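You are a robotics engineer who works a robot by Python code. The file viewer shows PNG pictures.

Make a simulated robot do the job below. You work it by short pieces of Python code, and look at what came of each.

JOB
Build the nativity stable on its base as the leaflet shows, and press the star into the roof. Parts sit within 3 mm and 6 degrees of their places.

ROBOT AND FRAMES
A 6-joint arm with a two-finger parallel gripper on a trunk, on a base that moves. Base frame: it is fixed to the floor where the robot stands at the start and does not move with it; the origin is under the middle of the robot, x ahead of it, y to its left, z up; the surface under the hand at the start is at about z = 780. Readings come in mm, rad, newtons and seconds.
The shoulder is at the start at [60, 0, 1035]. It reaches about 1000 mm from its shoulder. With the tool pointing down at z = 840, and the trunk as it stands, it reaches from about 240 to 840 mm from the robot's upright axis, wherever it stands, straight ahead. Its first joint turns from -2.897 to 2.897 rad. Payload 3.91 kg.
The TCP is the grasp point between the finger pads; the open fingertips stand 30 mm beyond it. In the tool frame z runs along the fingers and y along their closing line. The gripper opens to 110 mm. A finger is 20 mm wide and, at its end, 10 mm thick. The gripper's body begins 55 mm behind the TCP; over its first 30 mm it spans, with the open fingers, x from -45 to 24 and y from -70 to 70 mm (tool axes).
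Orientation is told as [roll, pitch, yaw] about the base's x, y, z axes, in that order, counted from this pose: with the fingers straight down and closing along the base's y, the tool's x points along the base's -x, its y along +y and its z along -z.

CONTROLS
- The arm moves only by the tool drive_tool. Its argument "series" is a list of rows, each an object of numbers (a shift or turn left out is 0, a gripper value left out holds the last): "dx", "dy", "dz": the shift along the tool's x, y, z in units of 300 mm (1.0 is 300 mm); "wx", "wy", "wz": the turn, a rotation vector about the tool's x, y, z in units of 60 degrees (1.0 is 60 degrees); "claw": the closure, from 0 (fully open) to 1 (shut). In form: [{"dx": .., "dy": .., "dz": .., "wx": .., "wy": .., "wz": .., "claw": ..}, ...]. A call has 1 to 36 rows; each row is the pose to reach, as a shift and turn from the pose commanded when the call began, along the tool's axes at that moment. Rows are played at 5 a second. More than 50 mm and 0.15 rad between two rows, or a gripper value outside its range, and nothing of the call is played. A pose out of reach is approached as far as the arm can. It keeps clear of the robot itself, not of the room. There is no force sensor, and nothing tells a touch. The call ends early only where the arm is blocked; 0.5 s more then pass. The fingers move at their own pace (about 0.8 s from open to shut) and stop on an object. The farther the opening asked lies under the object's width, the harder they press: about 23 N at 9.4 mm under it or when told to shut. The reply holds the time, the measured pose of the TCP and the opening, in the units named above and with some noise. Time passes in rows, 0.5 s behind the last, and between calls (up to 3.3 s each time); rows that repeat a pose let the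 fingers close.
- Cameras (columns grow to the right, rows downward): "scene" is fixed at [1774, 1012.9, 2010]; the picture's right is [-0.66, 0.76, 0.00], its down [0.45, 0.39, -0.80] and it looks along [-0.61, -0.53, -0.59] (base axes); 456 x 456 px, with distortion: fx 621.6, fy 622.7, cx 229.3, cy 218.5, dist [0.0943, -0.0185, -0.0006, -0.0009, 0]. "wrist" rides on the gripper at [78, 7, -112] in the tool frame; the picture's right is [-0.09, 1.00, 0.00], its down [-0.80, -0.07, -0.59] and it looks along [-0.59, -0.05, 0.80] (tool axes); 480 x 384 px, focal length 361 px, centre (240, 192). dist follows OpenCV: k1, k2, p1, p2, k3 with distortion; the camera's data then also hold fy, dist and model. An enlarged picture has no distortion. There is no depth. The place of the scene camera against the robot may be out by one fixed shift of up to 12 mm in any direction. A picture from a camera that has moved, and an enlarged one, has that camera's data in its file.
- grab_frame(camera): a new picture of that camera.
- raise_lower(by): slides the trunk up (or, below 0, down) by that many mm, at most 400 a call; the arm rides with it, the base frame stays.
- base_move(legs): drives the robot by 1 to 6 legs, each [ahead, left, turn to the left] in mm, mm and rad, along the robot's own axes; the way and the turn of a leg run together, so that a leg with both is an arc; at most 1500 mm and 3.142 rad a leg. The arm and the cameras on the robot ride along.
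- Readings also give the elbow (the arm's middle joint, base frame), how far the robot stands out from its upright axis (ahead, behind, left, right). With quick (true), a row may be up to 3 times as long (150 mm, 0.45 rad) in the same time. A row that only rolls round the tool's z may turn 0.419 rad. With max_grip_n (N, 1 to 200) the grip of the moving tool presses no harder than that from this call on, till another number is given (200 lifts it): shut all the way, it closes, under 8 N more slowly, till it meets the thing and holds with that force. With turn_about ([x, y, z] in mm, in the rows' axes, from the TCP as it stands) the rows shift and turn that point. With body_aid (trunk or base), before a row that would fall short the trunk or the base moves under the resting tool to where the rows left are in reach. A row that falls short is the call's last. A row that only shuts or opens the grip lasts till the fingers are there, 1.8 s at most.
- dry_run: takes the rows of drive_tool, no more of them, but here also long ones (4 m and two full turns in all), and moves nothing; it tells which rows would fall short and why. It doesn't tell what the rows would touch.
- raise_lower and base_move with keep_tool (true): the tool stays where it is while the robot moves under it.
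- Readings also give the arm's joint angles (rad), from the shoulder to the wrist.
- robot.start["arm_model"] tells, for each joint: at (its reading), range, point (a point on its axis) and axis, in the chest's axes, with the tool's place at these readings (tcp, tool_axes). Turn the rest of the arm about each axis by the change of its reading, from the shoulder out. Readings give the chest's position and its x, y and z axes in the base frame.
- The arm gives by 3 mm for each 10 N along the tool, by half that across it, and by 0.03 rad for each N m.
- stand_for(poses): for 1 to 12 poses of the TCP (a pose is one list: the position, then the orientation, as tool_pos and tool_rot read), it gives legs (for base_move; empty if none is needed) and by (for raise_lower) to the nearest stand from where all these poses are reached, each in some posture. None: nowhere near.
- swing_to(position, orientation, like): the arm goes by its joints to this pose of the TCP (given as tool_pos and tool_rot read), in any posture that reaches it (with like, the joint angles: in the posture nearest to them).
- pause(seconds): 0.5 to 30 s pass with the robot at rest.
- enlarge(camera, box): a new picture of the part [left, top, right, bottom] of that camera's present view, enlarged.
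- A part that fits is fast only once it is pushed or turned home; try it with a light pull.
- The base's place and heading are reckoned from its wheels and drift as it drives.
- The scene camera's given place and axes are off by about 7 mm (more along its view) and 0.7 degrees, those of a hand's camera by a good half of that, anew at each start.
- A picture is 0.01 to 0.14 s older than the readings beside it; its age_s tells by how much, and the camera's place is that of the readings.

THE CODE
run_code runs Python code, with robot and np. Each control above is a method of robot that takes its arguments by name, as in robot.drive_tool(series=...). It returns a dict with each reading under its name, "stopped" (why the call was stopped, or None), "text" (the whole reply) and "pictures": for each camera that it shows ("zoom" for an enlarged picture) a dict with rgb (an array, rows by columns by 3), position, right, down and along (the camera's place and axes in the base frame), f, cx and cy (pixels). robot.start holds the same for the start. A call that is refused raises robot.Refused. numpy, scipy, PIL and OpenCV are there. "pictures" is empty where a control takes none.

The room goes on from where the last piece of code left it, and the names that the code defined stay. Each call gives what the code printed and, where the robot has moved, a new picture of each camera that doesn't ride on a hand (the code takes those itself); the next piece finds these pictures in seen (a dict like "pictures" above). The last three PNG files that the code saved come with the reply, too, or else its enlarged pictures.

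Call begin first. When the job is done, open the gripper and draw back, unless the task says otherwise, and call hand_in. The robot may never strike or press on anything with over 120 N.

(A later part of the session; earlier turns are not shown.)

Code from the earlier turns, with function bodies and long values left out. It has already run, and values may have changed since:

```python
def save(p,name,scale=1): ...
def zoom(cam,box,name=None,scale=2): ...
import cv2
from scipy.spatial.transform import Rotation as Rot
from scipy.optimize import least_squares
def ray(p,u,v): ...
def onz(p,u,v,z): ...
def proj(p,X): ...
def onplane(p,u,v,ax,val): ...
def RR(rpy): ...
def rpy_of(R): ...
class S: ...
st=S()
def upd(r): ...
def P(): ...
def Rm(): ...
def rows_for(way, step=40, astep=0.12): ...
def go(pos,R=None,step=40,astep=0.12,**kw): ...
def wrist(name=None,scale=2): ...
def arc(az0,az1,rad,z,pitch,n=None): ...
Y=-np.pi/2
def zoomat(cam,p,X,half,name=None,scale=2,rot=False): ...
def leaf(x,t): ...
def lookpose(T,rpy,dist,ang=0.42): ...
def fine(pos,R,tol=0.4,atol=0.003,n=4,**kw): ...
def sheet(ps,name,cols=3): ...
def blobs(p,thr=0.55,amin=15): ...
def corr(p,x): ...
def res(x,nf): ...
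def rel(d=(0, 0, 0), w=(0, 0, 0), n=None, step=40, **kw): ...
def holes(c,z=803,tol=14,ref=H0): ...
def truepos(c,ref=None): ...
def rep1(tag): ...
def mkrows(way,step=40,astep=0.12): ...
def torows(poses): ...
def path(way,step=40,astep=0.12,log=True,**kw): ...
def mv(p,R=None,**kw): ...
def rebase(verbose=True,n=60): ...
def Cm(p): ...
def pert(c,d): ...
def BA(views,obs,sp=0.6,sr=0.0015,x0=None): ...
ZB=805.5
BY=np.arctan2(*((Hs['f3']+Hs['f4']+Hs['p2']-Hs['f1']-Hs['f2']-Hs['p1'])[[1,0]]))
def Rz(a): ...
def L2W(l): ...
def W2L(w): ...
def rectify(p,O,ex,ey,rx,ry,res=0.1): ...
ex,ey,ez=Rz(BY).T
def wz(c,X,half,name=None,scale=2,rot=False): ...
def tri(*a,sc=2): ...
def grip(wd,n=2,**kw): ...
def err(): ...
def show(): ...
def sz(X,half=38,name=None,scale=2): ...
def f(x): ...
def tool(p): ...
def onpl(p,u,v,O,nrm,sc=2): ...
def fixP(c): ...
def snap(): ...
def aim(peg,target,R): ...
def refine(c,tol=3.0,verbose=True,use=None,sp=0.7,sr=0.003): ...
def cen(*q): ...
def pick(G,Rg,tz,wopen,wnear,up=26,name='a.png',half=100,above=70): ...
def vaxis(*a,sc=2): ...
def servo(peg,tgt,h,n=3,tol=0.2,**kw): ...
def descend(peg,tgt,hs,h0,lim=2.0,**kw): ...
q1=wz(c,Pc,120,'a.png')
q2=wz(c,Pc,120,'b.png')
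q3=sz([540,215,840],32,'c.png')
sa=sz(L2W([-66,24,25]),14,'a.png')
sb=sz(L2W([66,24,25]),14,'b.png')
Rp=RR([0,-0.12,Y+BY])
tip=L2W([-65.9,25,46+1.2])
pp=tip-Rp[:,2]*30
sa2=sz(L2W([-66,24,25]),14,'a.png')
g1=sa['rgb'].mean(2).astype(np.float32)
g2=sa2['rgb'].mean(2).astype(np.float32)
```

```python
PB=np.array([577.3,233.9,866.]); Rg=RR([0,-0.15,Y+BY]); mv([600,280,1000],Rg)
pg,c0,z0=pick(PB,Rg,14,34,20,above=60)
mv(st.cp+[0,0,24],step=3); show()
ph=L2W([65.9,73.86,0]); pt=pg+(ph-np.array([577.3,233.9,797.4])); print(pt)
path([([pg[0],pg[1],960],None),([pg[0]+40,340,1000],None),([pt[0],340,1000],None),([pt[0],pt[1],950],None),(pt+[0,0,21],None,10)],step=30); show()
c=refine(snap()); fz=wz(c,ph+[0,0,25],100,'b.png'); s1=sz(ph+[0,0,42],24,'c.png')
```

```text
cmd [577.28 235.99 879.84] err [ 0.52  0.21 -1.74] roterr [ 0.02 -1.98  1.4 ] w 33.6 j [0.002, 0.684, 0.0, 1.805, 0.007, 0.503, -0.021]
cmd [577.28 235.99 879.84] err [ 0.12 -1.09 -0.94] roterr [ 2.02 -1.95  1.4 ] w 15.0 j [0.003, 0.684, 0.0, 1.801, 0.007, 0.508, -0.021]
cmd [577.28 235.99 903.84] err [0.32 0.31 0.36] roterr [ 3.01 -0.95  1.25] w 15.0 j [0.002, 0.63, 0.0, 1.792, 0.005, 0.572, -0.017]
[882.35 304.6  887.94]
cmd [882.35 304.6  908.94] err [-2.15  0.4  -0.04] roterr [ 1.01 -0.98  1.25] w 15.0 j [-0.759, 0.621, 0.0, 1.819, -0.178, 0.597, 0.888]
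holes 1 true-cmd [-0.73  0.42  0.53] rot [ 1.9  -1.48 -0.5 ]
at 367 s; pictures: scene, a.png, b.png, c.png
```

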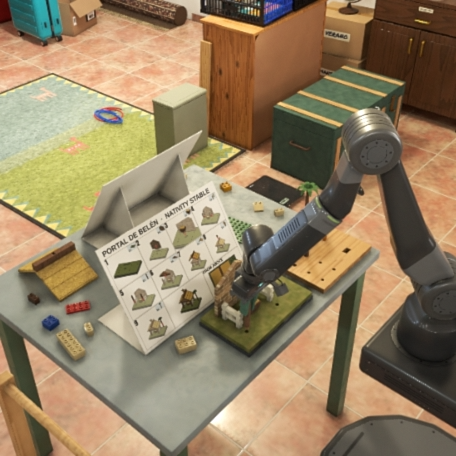

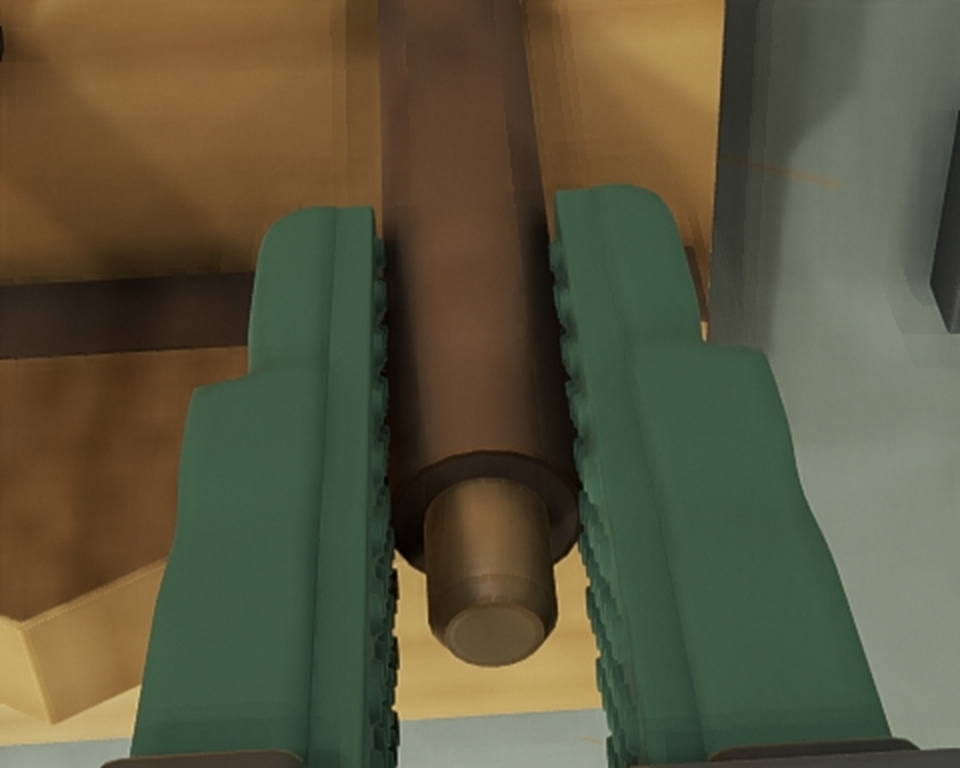

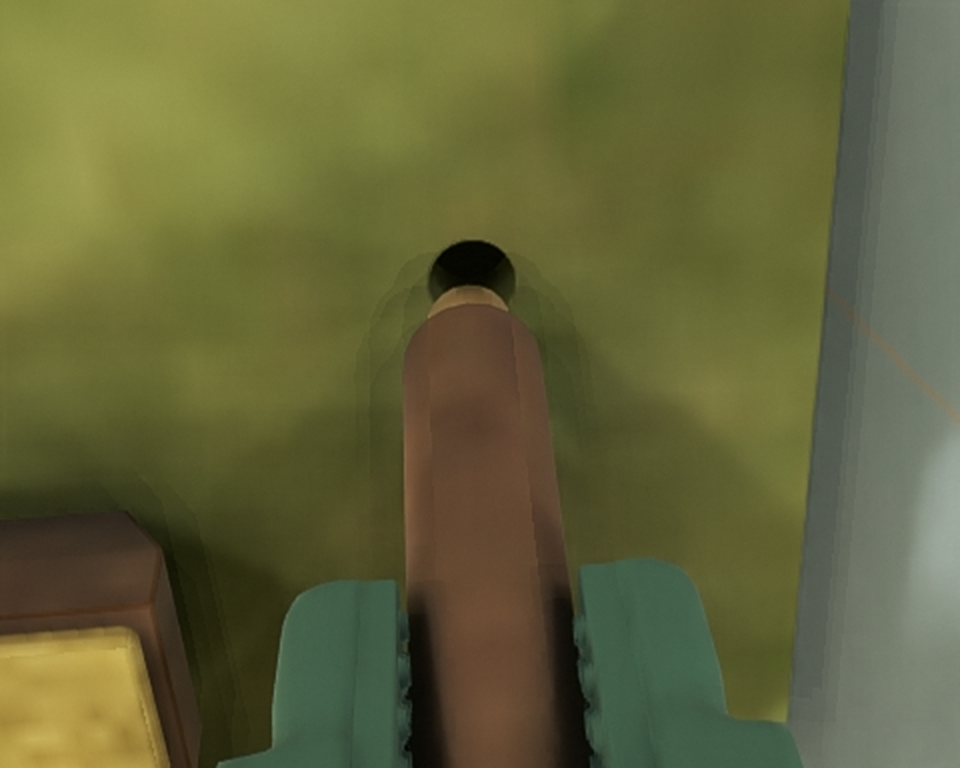

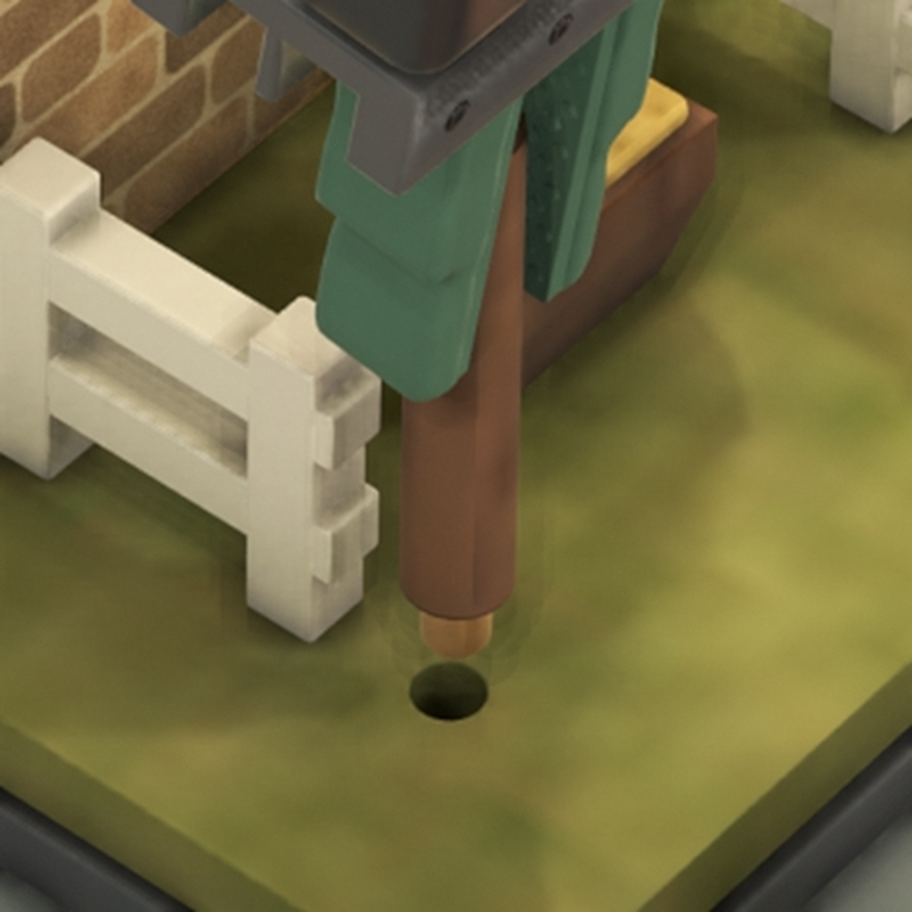

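```python
def anchor(p,uv,X,sc=2):
    q=dict(p); d=np.asarray(X)-onz(p,uv[0]/sc,uv[1]/sc,X[2]); q['position']=p['position']+d
    if 'P' in q: q['P']=q['P']+d
    print('anchor shift',d); return q
fa=anchor(fz,(472,278),ph); s1a=anchor(s1,(449,691),ph)
xy=vaxis((fa,(469,310)),(s1a,(456,630))); print('peg',W2L(np.r_[xy,ZB]))
xy2=vaxis((fa,(472.5,365)),(s1a,(458,577))); print('post foot',W2L(np.r_[xy2,ZB]),W2L(onpl(s1a,458,577,np.r_[xy2,0],ex)))
xy3=vaxis((fa,(487,560)),(s1a,(460.5,420))); print('post mid',W2L(np.r_[xy3,ZB]))
Xp=np.r_[xy,onpl(s1a,458,577,np.r_[xy2,0],ex)[2]]; peg=fa['R'].T@(Xp-fa['P']); print(peg,ph-Xp)
```

```text
anchor shift [-0.16 -0.35  0.  ]
anchor shift [-0.15 -0.41  0.  ]
peg [65.23 74.36  0.  ]
post foot [65.16 74.47  0.  ] [65.16 74.47 22.09]
post mid [65.17 74.38  0.  ]
[10.42  0.1  81.24] [  0.67  -0.49 -22.09]
at 367 s; pictures: none, as the robot has not moved
```

```python
mv(st.cp+(ph+[0,0,15]-Xp),step=3)
a,c,d=descend(peg,ph,[9,6,3,0,-3,-4.5],15,lim=2.8)
s1=sz(ph+[0,0,42],24,'c.png')
```

```text
h 9 holes 1 at [ 0.16 -0.01  8.03] lag -0.97 rot [ 2.59  1.59 -2.46] w 15.0
  h 6 holes 1 at [0.34 0.23 5.49] lag -0.51 rot [ 2.36  1.43 -0.52] w 15.0
  h 3 holes 1 at [0.6  0.34 2.87] lag -0.13 rot [ 2.15  2.75 -3.41] w 15.0
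  h 0 holes 1 at [ 0.    0.51 -0.46] lag -0.46 rot [0.4  1.32 1.06] w 15.0
  h -3 holes 1 at [0.74 0.86 0.45] lag 3.45 rot [ 0.72  1.43 -0.41] w 15.0
at 373 s; pictures: scene, c.png
```

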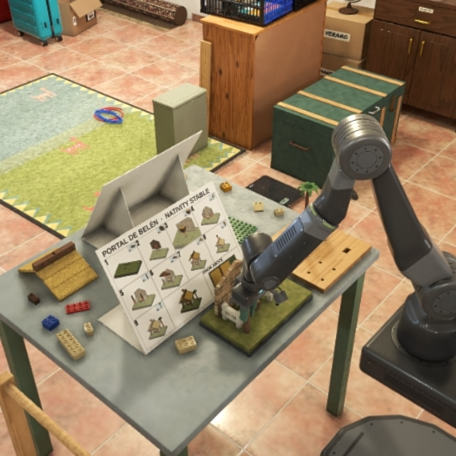

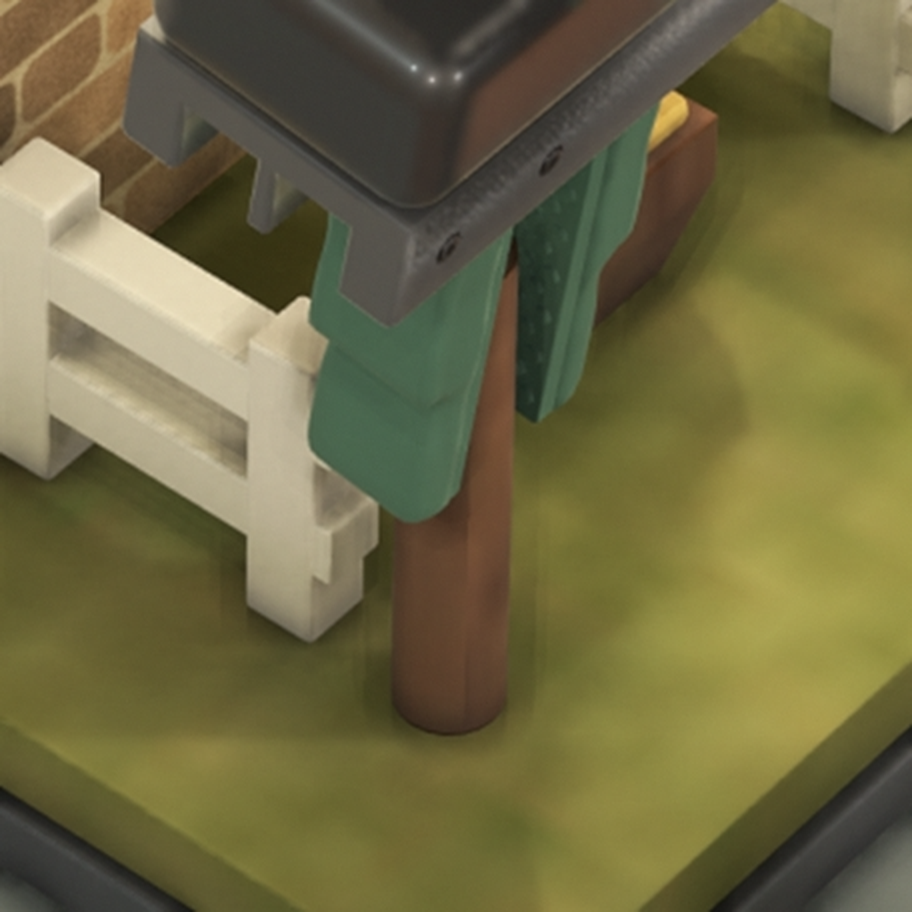

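```python
mv(a+[0,0,-0.3],step=2); print(grip(34)); mv(st.cp+[0,4,60],step=10); mv([st.cp[0],340,1000])
PA=np.array([517.4,233.3,866.]); mv([560,300,1000],Rg)
pg,c0,z0=pick(PA,Rg,14,34,20,above=60)
mv(st.cp+[0,0,24],step=3); show()
ph=L2W([-65.9,73.86,0]); pt=pg+(ph-np.array([517.4,233.3,797.4])); print(pt)
path([([pg[0],pg[1],960],None),([pg[0]+40,340,990],None),([pt[0],340,990],None),([pt[0],pt[1],950],None),(pt+[0,0,21],None,10)],step=30); show()
c=refine(snap()); fz=wz(c,ph+[0,0,25],100,'b.png'); s1=sz(ph+[0,0,42],24,'c.png')
```

```text
34.0
cmd [517.38 235.39 879.84] err [-0.28  0.31 -1.14] roterr [2.   0.02 0.1 ] w 34.0 j [0.145, 0.7, 0.0, 1.756, 0.044, 0.538, -0.192]
cmd [517.38 235.39 879.84] err [-1.28  0.21 -0.54] roterr [ 6.01 -0.92  0.25] w 15.0 j [0.147, 0.7, 0.0, 1.754, 0.045, 0.543, -0.195]
cmd [517.38 235.39 903.84] err [-0.18  0.01  0.26] roterr [ 3.    0.03 -0.9 ] w 15.0 j [0.145, 0.648, 0.0, 1.745, 0.04, 0.602, -0.188]
[750.56 303.06 887.94]
cmd [750.56 303.06 908.94] err [ 0.04 -1.06  0.86] roterr [ 3.    0.03 -0.9 ] w 15.0 j [-0.478, 0.541, 0.0, 1.977, -0.138, 0.497, 0.583]
holes 1 true-cmd [-0.76 -0.04 -0.43] rot [ 4.61 -0.9   0.74]
at 394 s; pictures: scene, a.png, b.png, c.png
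```

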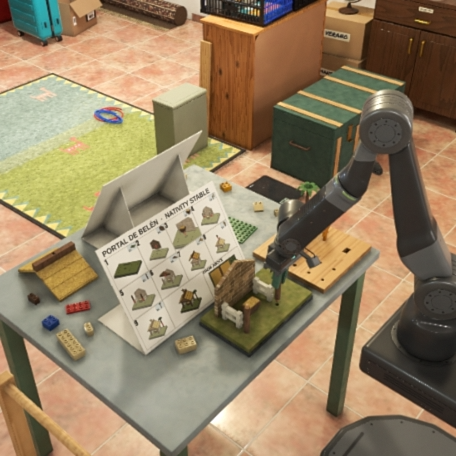

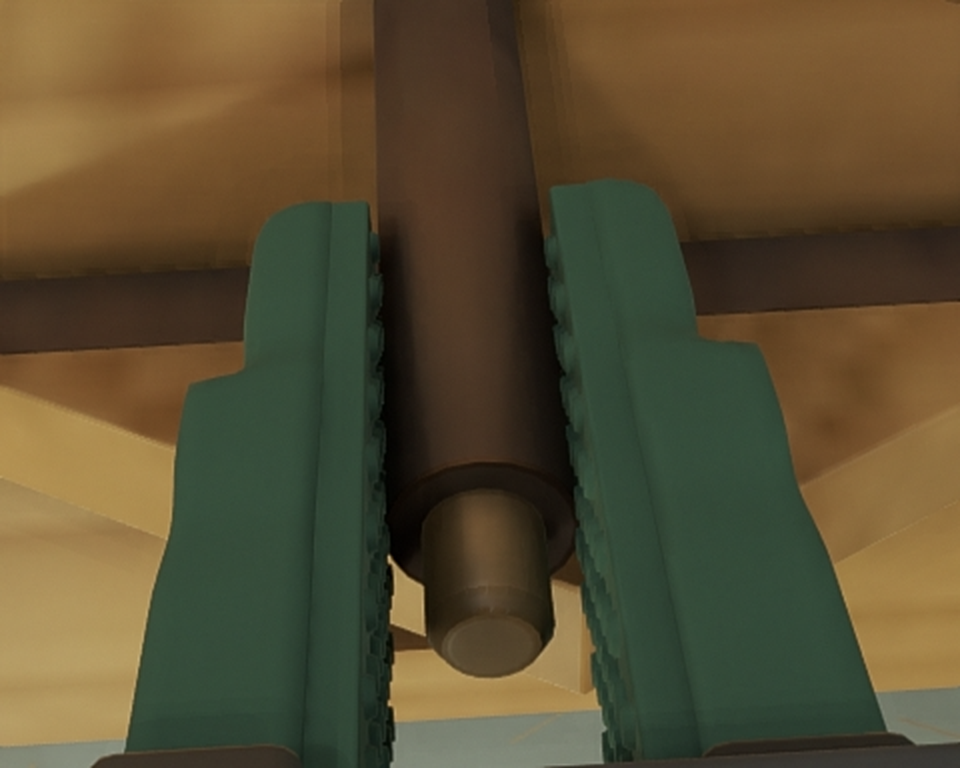

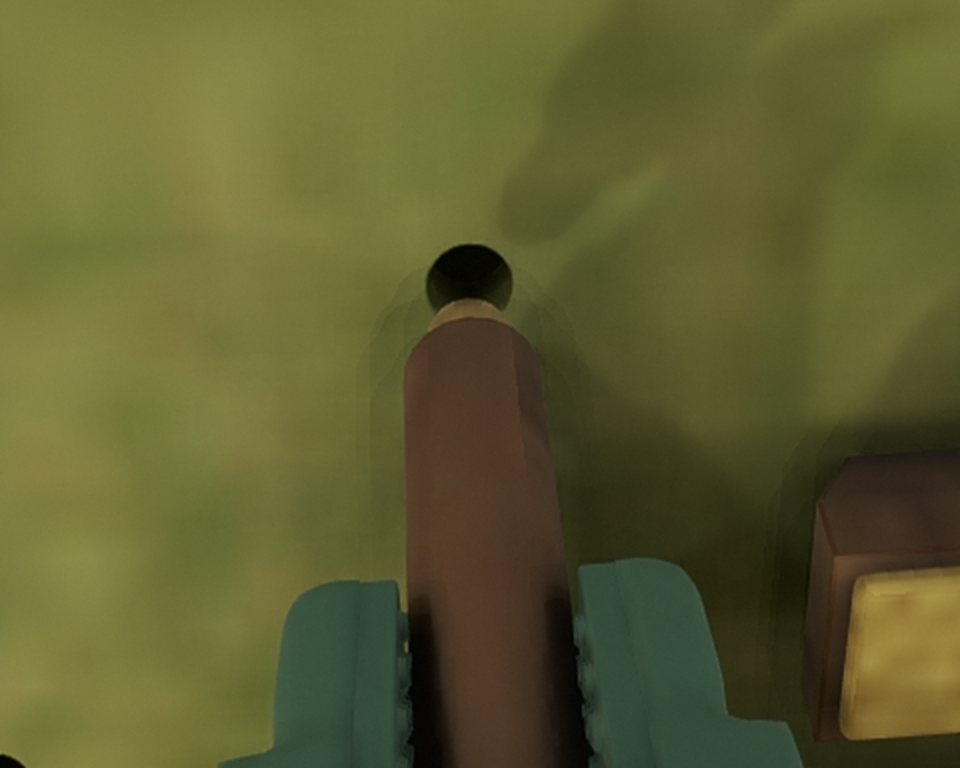

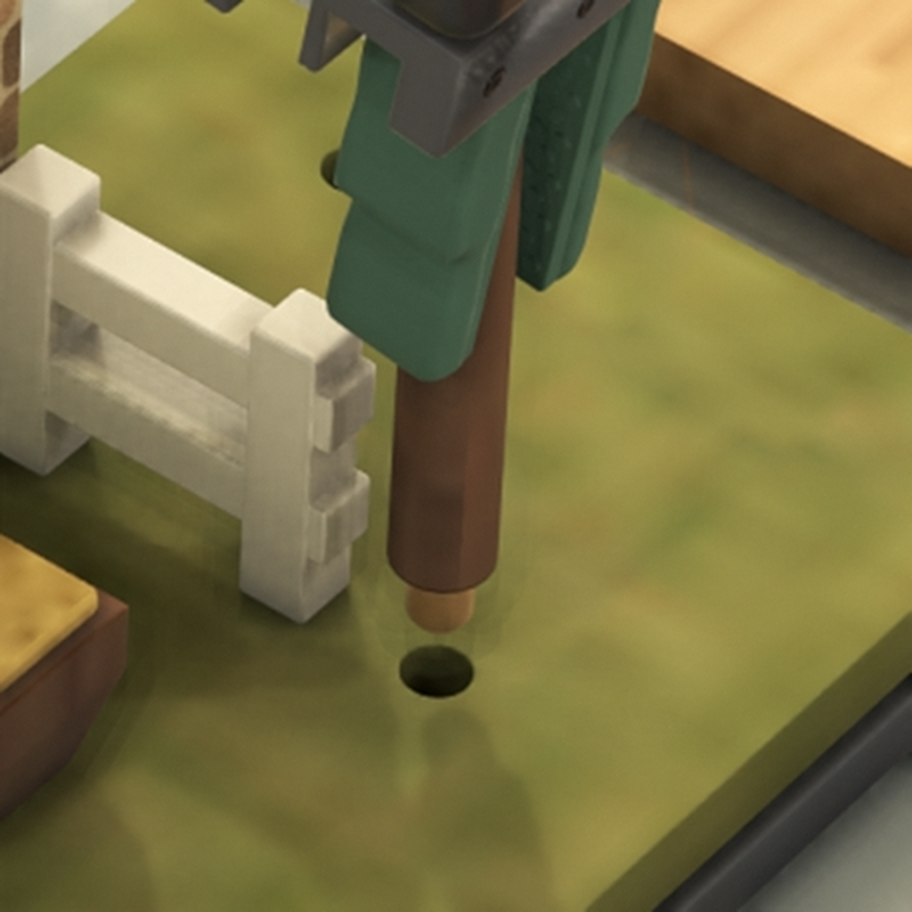

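```python
fa=anchor(fz,(469.5,283),ph); s1a=anchor(s1,(436.5,671),ph)
xy=vaxis((fa,(469.5,324)),(s1a,(440.5,606))); print('peg',W2L(np.r_[xy,ZB]))
xy2=vaxis((fa,(473.5,378)),(s1a,(442.5,553))); ft=onpl(s1a,442.5,553,np.r_[xy2,0],ex); print('post foot',W2L(ft))
Xp=np.r_[xy,ft[2]]; peg=fa['R'].T@(Xp-fa['P']); print(peg,ph-Xp)
assert np.linalg.norm((ph-Xp)[:2])<2
mv(st.cp+(ph+[0,0,15]-Xp),step=3)
a,c,d=descend(peg,ph,[9,6,3,0,-3,-4.5],15,lim=2.8)
s1=sz(ph+[0,0,42],24,'c.png')
```

```text
anchor shift [ 0.28 -0.02  0.  ]
anchor shift [-0.02 -0.11  0.  ]
peg [-66.27  73.65   0.  ]
post foot [-66.26  73.47  22.8 ]
[ 9.39  0.04 79.7 ] [  0.36   0.22 -22.8 ]
  h 9 holes 1 at [0.75 1.07 9.55] lag 0.55 rot [ 6.65  0.97 -1.57] w 15.0
  h 6 holes 1 at [-0.23  0.75  6.29] lag 0.29 rot [ 2.33 -0.13  1.42] w 15.0
  h 3 holes 1 at [0.23 1.07 2.93] lag -0.07 rot [4.83 0.67 0.25] w 15.0
  h 0 holes 1 at [ 0.35 -0.29  0.47] lag 0.47 rot [ 2.56 -0.28 -2.66] w 15.0
  h -3 holes 1 at [ 0.34 -0.28  0.44] lag 3.44 rot [ 1.06 -0.2  -2.53] w 15.0
at 400 s; pictures: scene, c.png
```

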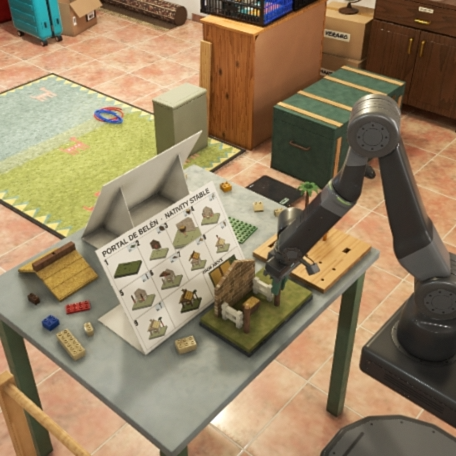

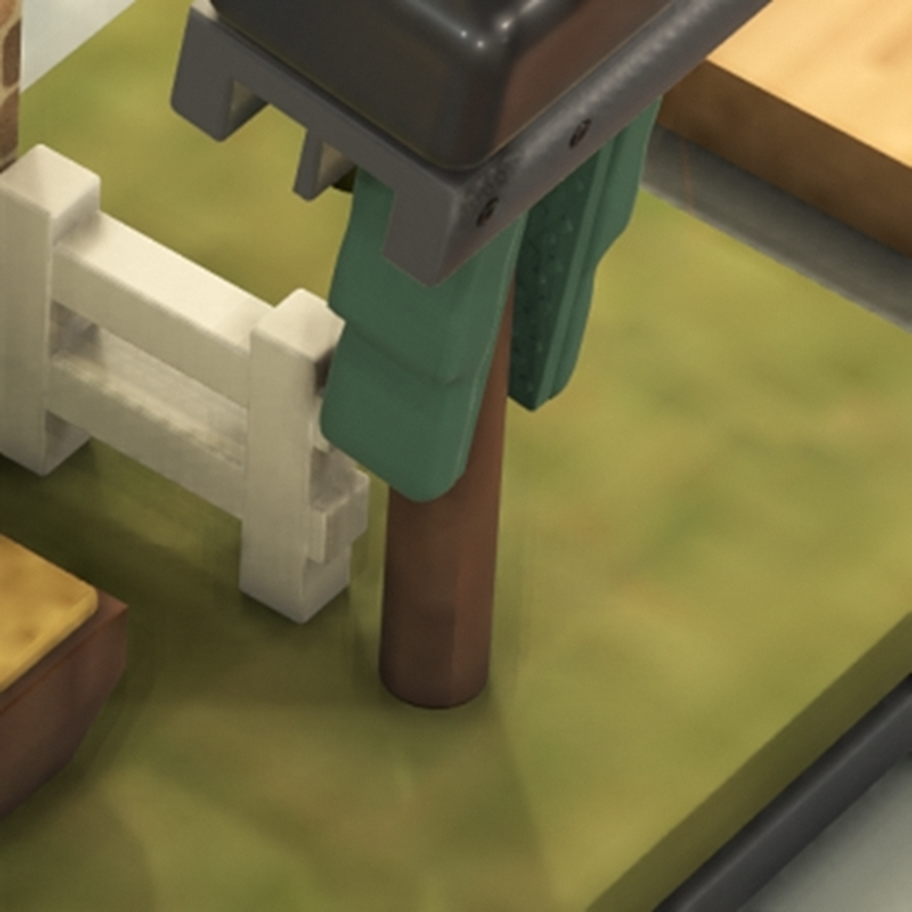

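```python
mv(a+[0,0,-0.3],step=2); print(grip(34)); mv(st.cp+[0,4,60],step=10); mv([st.cp[0],320,1020]); grip(110,n=1)
Pc=L2W([0,74,90])
p=lookpose(Pc,[0,0.3,Y],270,0.38); print(p); mv(p,[0,0.3,Y]); c=refine(snap()); k1=wz(c,Pc,130,'a.png')
k3=sz(L2W([0,50,70]),36,'b.png')
Gc=np.array([528,188,830.])
p=lookpose(Gc,[0,0.4,Y],280,0.38); print(p); path([([600,260,1030],[0,0.4,Y]),(p,None)]); c=snap(); g1=wz(c,Gc,130,'c.png')
```

```text
34.4
[ 817.58  282.03 1034.59]
holes 0 true-cmd [-0.01  0.08 -0.7 ] rot [ 1.64 -0.3   2.13]
[529.4  154.17 976.41]
at 410 s; pictures: scene, a.png, b.png, c.png
```

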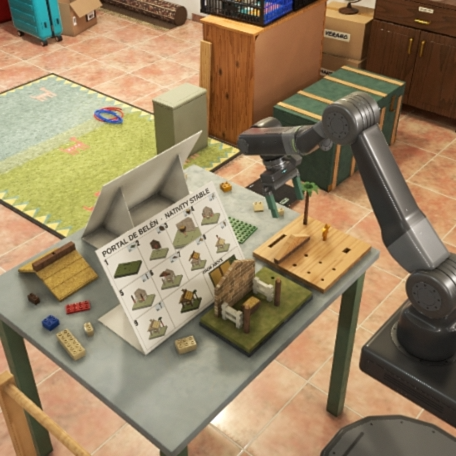

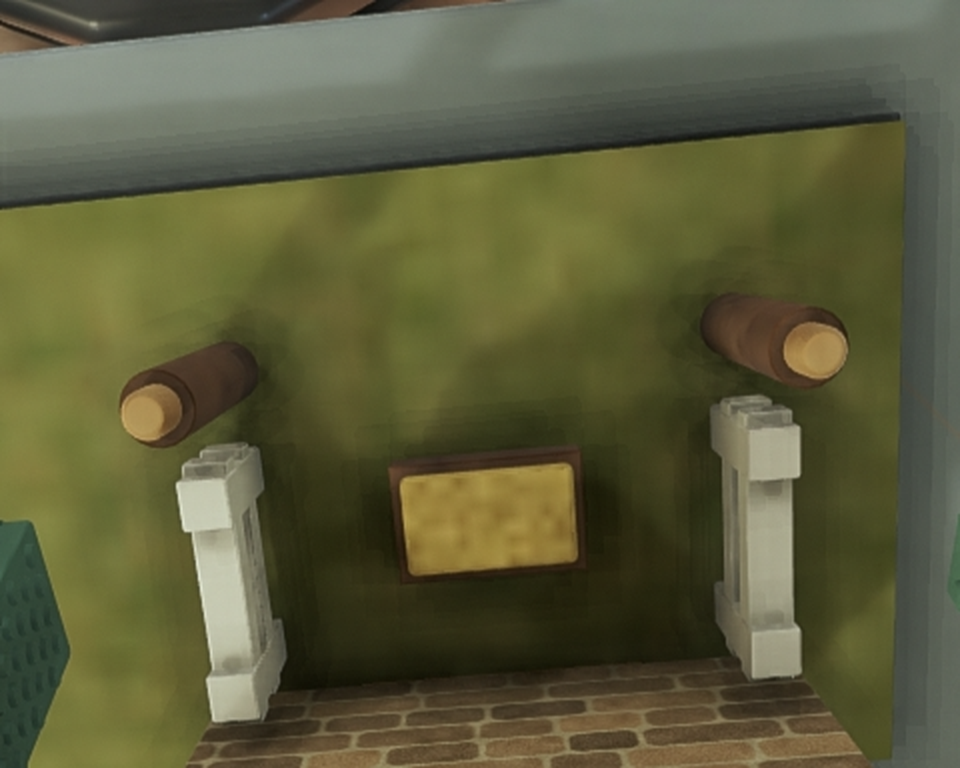

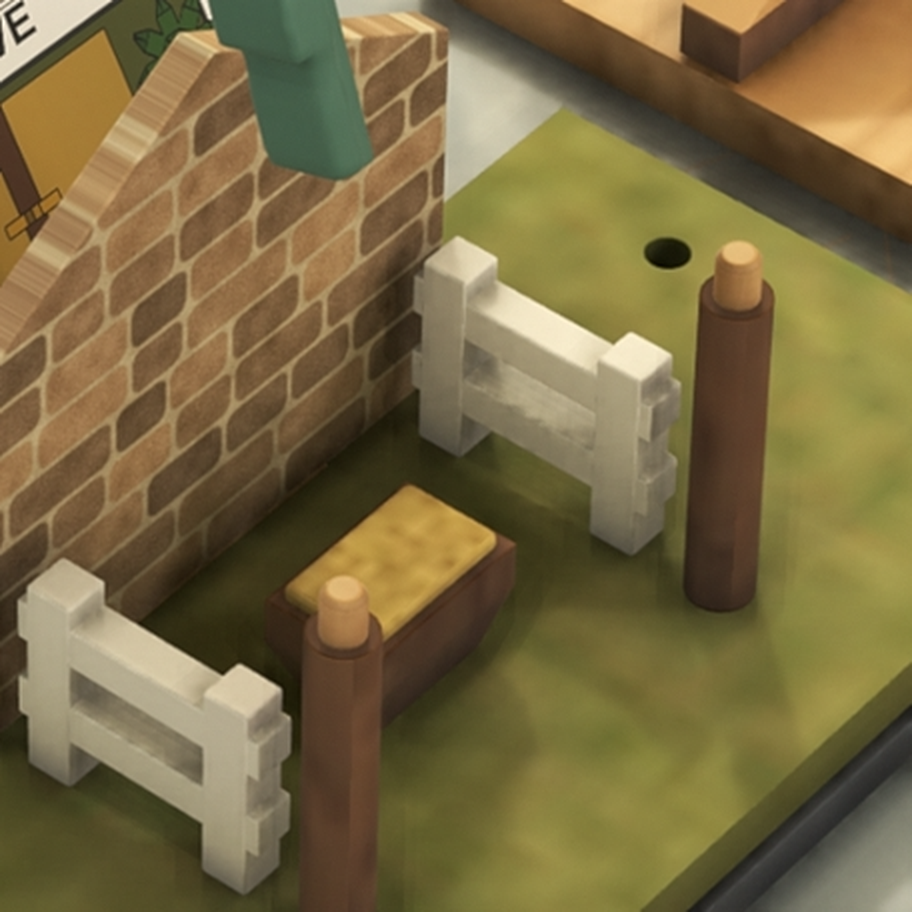

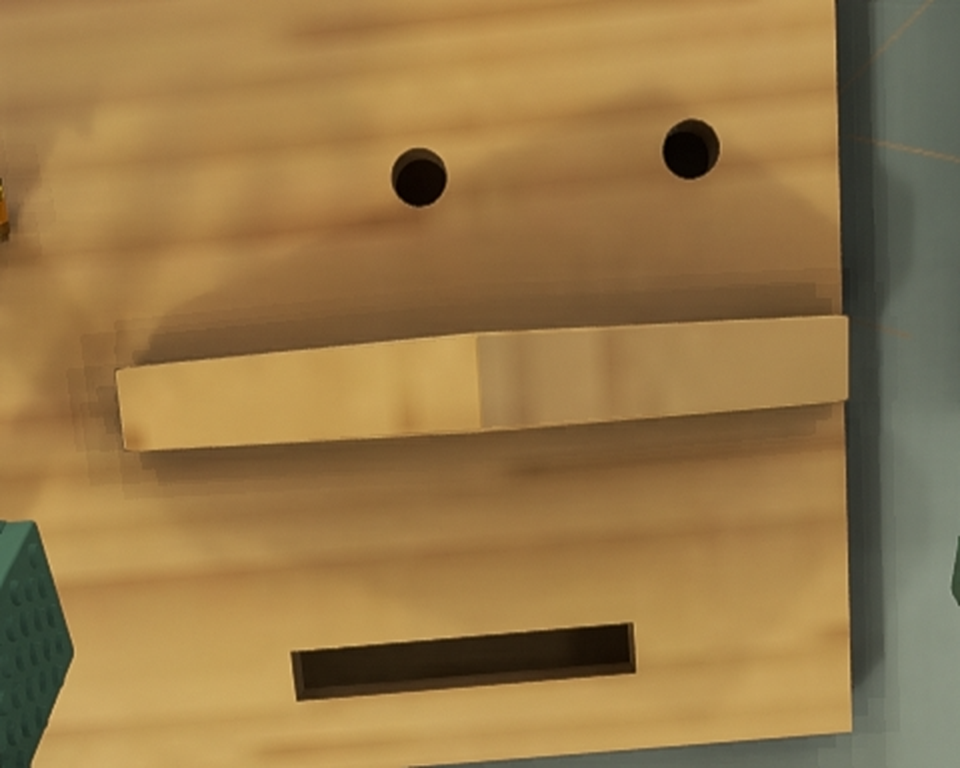

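```python
for n,a_,b_ in [('pinA',(146,414),(739,253)),('pinB',(820,351),(343,589)),('shA',(158,407),(737,297)),('shB',(812,348),(343,635)),('fenceA front',(202,503),(636,355)),('fenceB front',(776,451),(244,688))]:
    X,e=tri((k1,a_),(k3,b_)); print(n,W2L(X),e)
g3=sz(Gc,32,'a.png')
G=[onz(g1,u/2,v/2,z) for u,v,z in [(116,370,813.5),(124,451,813.5),(848,316,813.5),(849,400,813.5),(477,333,858.3),(482,431,858.3)]]
print(np.array(G)); print('post holes',onz(g1,419/2,177.5/2,797.4),onz(g1,691.5/2,149/2,797.4))
L_=(G[0]+G[1])/2; R_=(G[2]+G[3])/2; GY=np.arctan2(*(R_-L_)[[1,0]]); print((L_+R_)/2,GY,np.linalg.norm(R_-L_))
```

```text
pinA [-65.14  74.21  97.19] [0.11 0.11]
pinB [65.51 74.24 95.95] [0.44 0.44]
shA [-65.59  74.12  84.5 ] [0.19 0.19]
shB [66.44 74.43 84.31] [0.19 0.19]
fenceA front [-66.47  48.35  52.2 ] [0.41 0.41]
fenceB front [66.07 49.09 52.79] [0.28 0.28]
[[449.05 196.6  813.5 ]
 [448.45 179.21 813.5 ]
 [607.03 195.01 813.5 ]
 [607.05 177.55 813.5 ]
 [528.41 196.02 858.3 ]
 [528.04 178.46 858.3 ]]
post holes [517.75 232.75 797.4 ] [577.75 233.53 797.4 ]
[527.89 187.09 813.5 ] -0.010236344448433812 158.29512627471485
at 410 s; pictures: a.png
```

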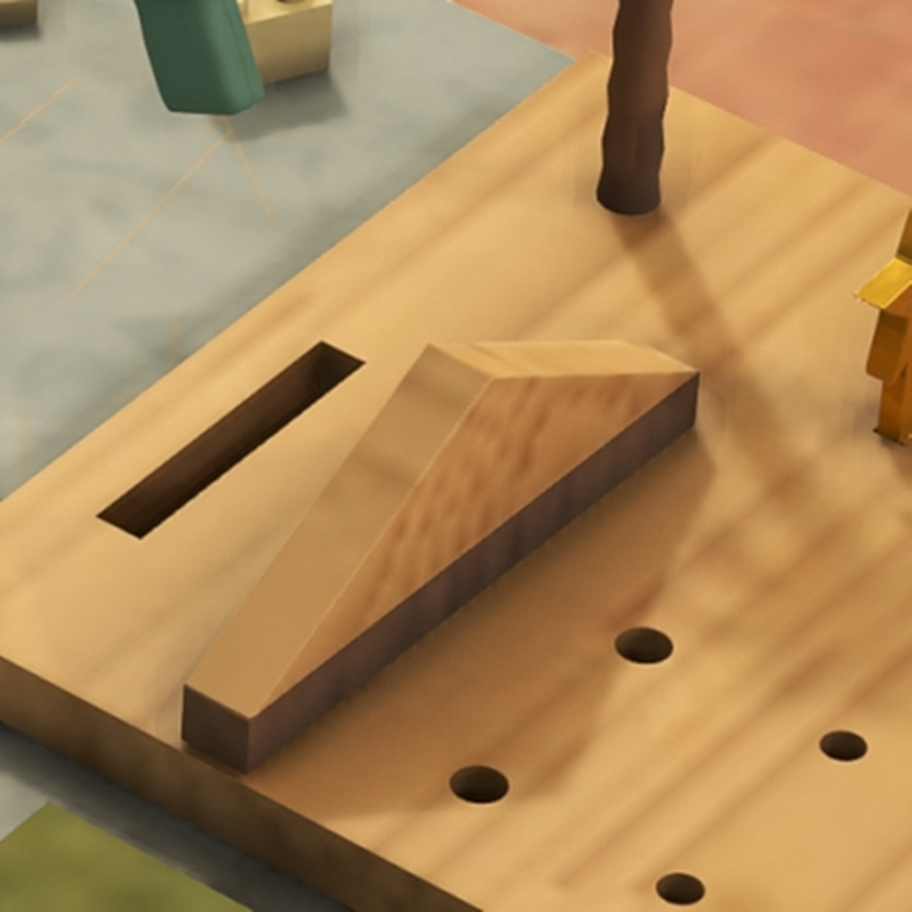

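```python
grip(40,n=1); Rg=RR([0,0,-np.pi+GY]); GG=np.array([527.7,187.5,827.])
path([([560,220,1030],[0,0,Y]),([540,200,1010],[0,0,-2.4]),([527.7,187.5,980],Rg)])
pg,c0,z0=pick(GG,Rg,16,40,22,above=55)
mv(st.cp+[0,0,15],step=3); show()
gt=L2W([0,73.9,84.5]); pt=pg+(gt-np.array([527.7,187.5,797.4])); print(pt); Rt=RR([0,0,-np.pi+BY])
path([([pg[0],pg[1],900],None),([560,300,1000],Rt),([pt[0],pt[1]+5,1010],None),(pt+[0,0,30],None,10)],step=30); show()
c=snap(); save(c,'b.png',2); s1=sz(gt+[0,0,20],34,'c.png')
```

```text
cmd [527.7 187.5 843. ] err [-0.8  0.5 -0.8] roterr [ 0.97 -3.01 -2.35] w 40.5 j [0.101, 0.867, 0.0, 1.541, 0.002, 0.733, 1.48]
cmd [527.7 187.5 843. ] err [0.4 1.7 1. ] roterr [ 2.97 -3.03 -2.35] w 18.0 j [0.101, 0.869, 0.0, 1.541, 0.003, 0.735, 1.478]
cmd [527.7 187.5 858. ] err [-0.8 -0.4 -0.4] roterr [ 6.   -0.07 -1.36] w 18.0 j [0.101, 0.84, 0.0, 1.536, 0.002, 0.77, 1.48]
[816.48 301.77 935.6 ]
cmd [816.48 301.77 965.6 ] err [ 0.92  1.23 -0.1 ] roterr [ 1.99  1.02 -7.1 ] w 18.0 j [-0.59, 0.496, 0.0, 1.756, 0.002, 0.89, 2.152]
at 427 s; pictures: scene, a.png, b.png, c.png
```

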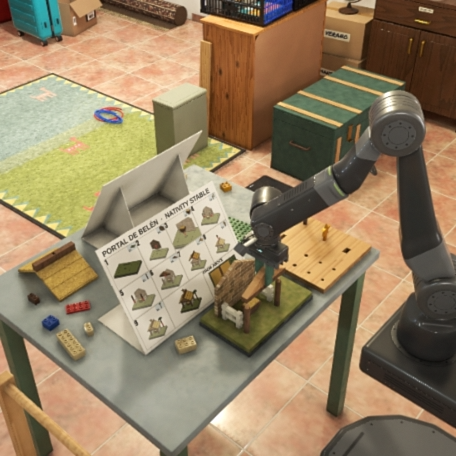

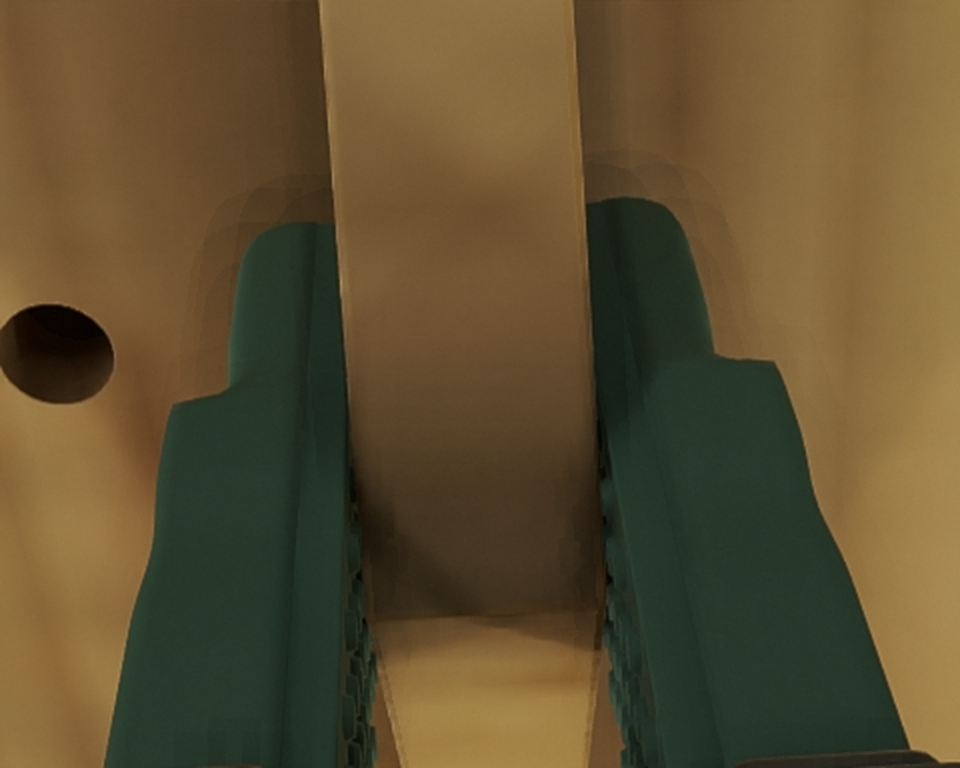

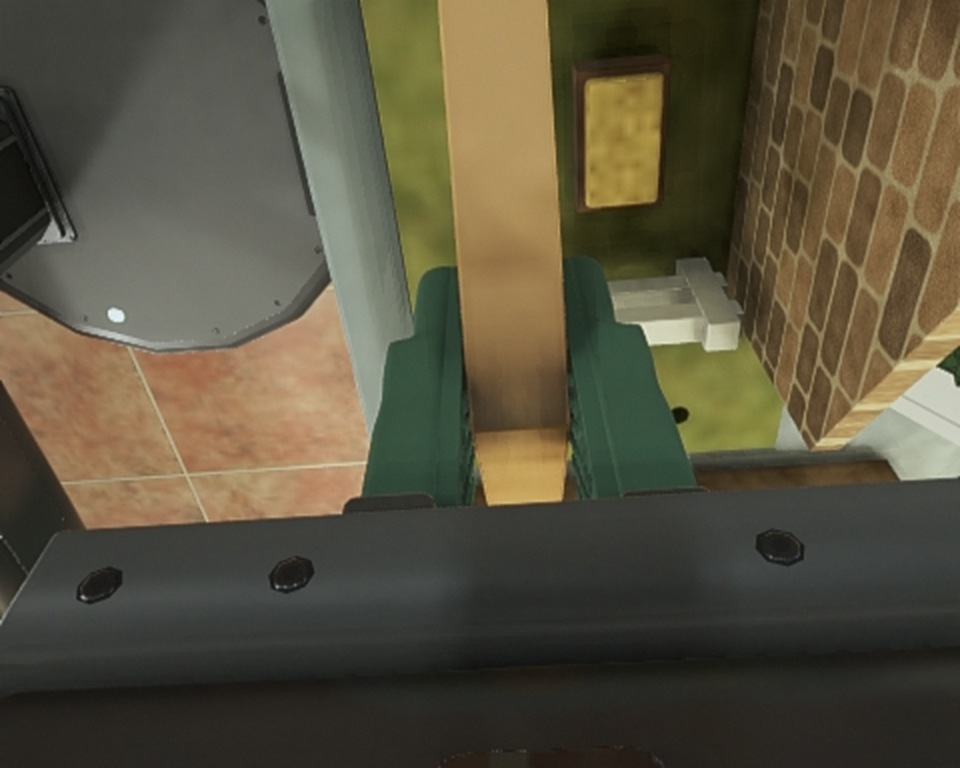

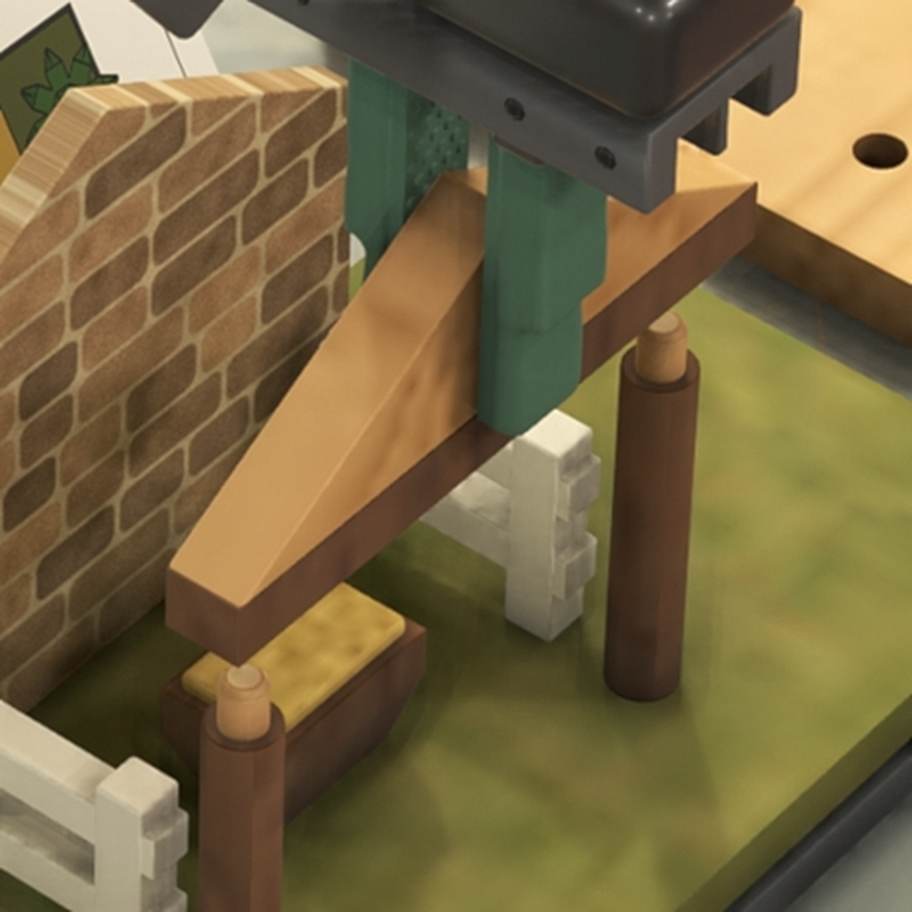

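```python
mv(st.cp+[0,0,-12],Rz(0.006)@st.cR,step=3); show()
c=snap(); print('pic pose',c['P']-st.cp,Rot.from_matrix(c['R']@Rt.T).as_rotvec()*1000)
gz=wz(c,L2W([-25,38,30]),125,'b.png'); s1=sz(gt+[0,0,12],28,'c.png')
```

```text
cmd [816.48 301.77 953.6 ] err [-1.08  1.73 -0.1 ] roterr [ 1.    0.02 -3.1 ] w 18.0 j [-0.586, 0.518, 0.0, 1.766, 0.002, 0.859, 2.142]
pic pose [-1.15 -0.56 -0.32] [2.84 2.2  4.21]
at 429 s; pictures: scene, b.png, c.png
```

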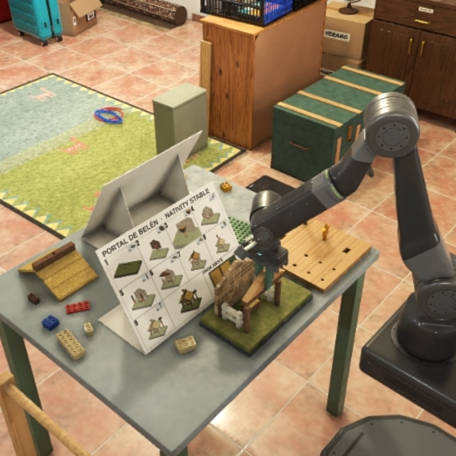

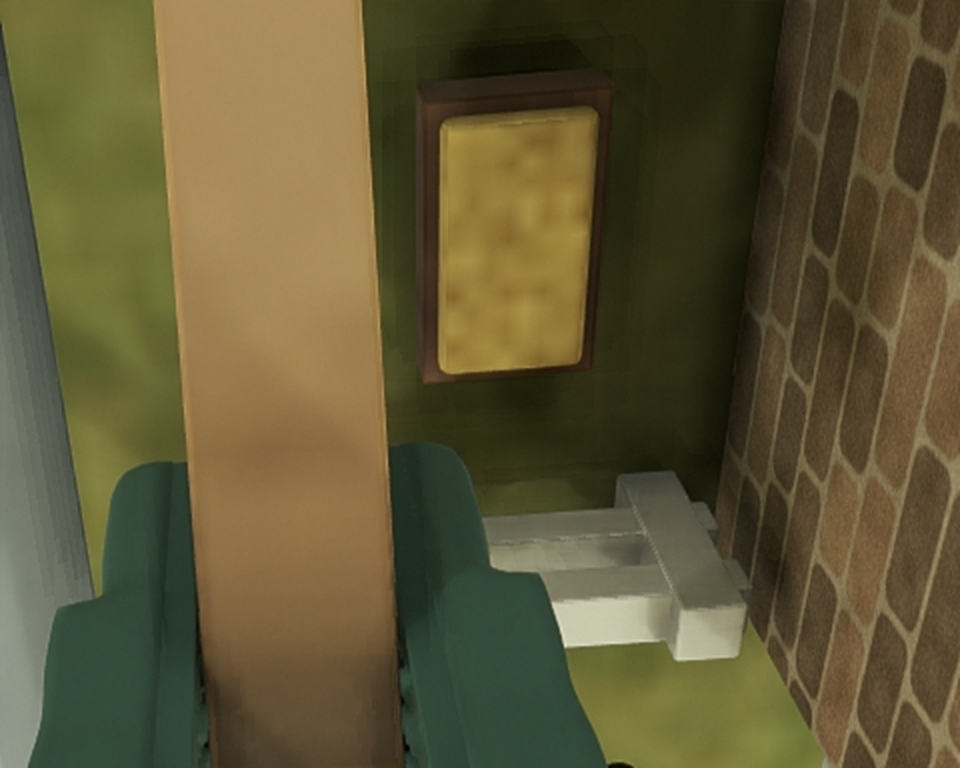

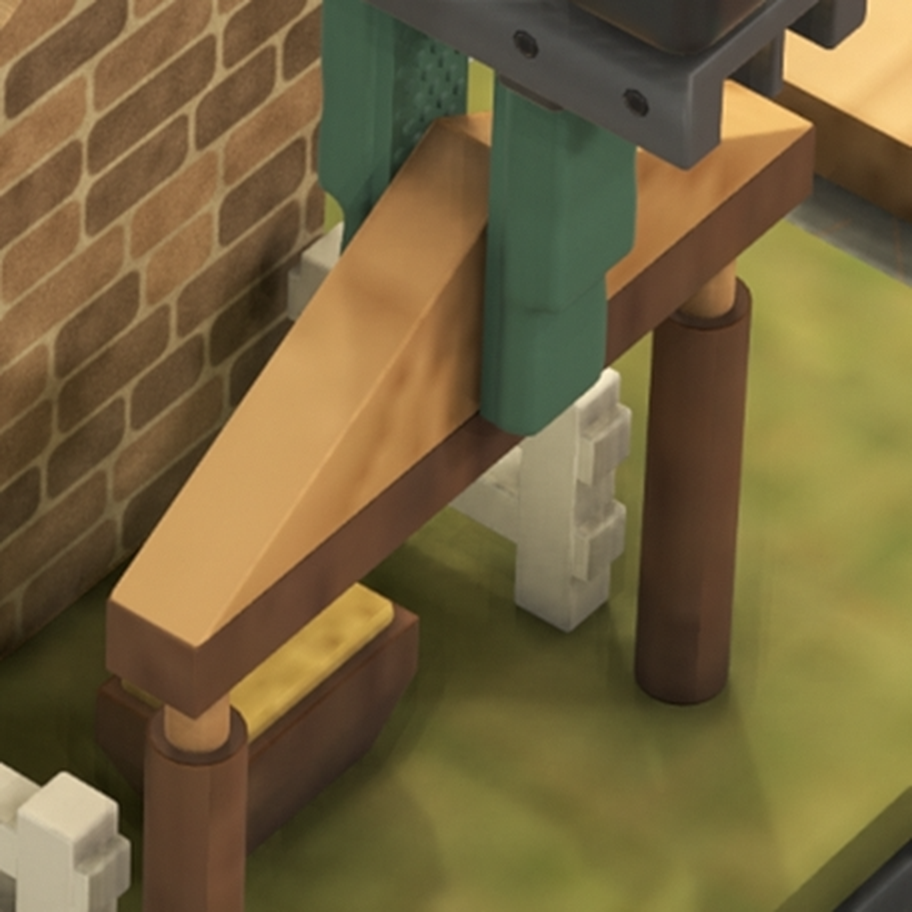

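```python
def pnp(p,corrs,s_px=1.5,sp=0.7,sr=0.0012,sc=2):
    def f(x):
        q=pert(p,x); return np.concatenate([(proj(q,X)[0]*sc-uv)/s_px for X,uv in corrs]+[x/np.r_[[sp]*3,[sr]*3]])
    so=least_squares(f,np.zeros(6),x_scale=[1,1,1,1e-3,1e-3,1e-3]); q=fixP(pert(p,so.x))
    print('pnp res',(so.fun[:-6]*s_px).round(1),'shift',so.x[:3],so.x[3:]*1000); return q
cs=[(L2W([23.9,48.9,28]),(420,103)),(L2W([23.9,19.1,28]),(613,88)),(L2W([-23.9,48.9,28]),(423,383)),(L2W([-23.9,19.1,28]),(592,368)),(L2W([-65.9,0,52.2]),cen((679,609),(746,603),(741,656),(673,661))),(L2W([-60.2,-5.8,0.6]),(672,471)),(L2W([-60.2,5.8,0.6]),(616,475))]
q=pnp(gz,cs); print('hand',W2L(q['P']),'rot',Rot.from_matrix(q['R']@Rt.T).as_rotvec()*1000)
print('gable edges in tool',[onplane(tool(gz),u/2,v/2,2,zz) for u,v,zz in [(154,2,15),(362,2,15),(207,700,-9),(403,700,-9)]])
for xx in (-65.9,65.9): print('gable axis at',W2L(q['P']+q['R']@np.array([xx,0,45.6])))
O=q['P']+q['R']@np.array([0,-8.95,45.6]); nn=q['R'][:,1]
for n,uv in dict(RFbot=(198,719),RFtop=(197,647),LFbot=(812,191),LFtop=(814,125)).items(): print(n,W2L(onpl(s1,*uv,O,nn)))
print('RB',[W2L(onpl(s1,*uv,q['P']+q['R']@np.array([0,8.95,45.6]),nn)) for uv in [(107,667),(107,599)]])
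print('post shoulders',W2L(onpl(s1,196.5,731,L2W([0,73.9,0]),ey)),W2L(onpl(s1,703,297,L2W([0,73.9,0]),ey)))
```

```text
pnp res [ 3.2 -1.  -0.1 -2.  -0.2 -0.4 -1.2  2.2 -1.9  1.9 -0.5 -0.5 -0.7 -0.6] shift [ 0.86  0.75 -0.12] [ 0.21 -0.47 -1.23]
hand [ -0.29  74.1  147.66] rot [3.05 1.73 2.98]
gable edges in tool [array([60.29, -8.58, 15.  ]), array([58.83,  8.83, 15.  ]), array([ 4.89, -9.01, -9.  ]), array([ 3.34,  9.27, -9.  ])]
gable axis at [-66.27  74.04 102.17]
gable axis at [ 65.53  74.43 101.95]
RFbot [ 77.19  83.42 101.11]
RFtop [ 77.71  83.37 116.68]
LFbot [-81.75  82.94 102.26]
LFtop [-81.14  82.9  116.86]
RB [array([ 77.54,  65.52, 101.2 ]), array([ 77.68,  65.48, 115.67])]
post shoulders [65.55 73.9  83.9 ] [-65.45  73.9   84.98]
at 429 s; pictures: none, as the robot has not moved
```

```python
for zz in (-15,-15.5,-16): print(zz,[onplane(tool(z0),u/2,v/2,2,zz) for u,v in [(371,619),(596,611)]])
for n,uv in dict(RFbot=(176,733),RFtop=(179,677)).items(): print(n,onpl(q3,*uv,[607,195.8,0],np.array([0.01,1,0])))
for n,uv in dict(RFbot=(247,773),RFtop=(249,717),LFtop=(698,371),LFbot=(695,425),apex=(491,378)).items(): print(n,onpl(g3,*uv,[527.7,196.45,0],np.array([0.0102,1,0])))
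print('tray post holes scene',onz(g3,643.5/2,646/2,797.4),onz(g3,479/2,784.5/2,797.4))
print('apex back now',W2L(onpl(s1,437,119,q['P']+q['R']@np.array([0,8.8,0]),nn)))
```

```text
-15 [array([  0.19,  -8.53, -15.  ]), array([ -0.44,   8.  , -15.  ])]
-15.5 [array([  0.61,  -8.49, -15.5 ]), array([ -0.02,   7.96, -15.5 ])]
-16 [array([  1.03,  -8.45, -16.  ]), array([  0.41,   7.92, -16.  ])]
RFbot [607.24 195.8  798.05]
RFtop [607.3  195.8  813.35]
RFbot [607.45 195.64 798.68]
RFtop [607.86 195.63 814.21]
LFtop [449.13 197.25 813.51]
LFbot [448.33 197.26 798.02]
apex [528.61 196.44 857.64]
tray post holes scene [517.52 232.96 797.4 ] [577.27 233.61 797.4 ]
apex back now [ -2.67  65.25 159.95]
at 429 s; pictures: none, as the robot has not moved
```

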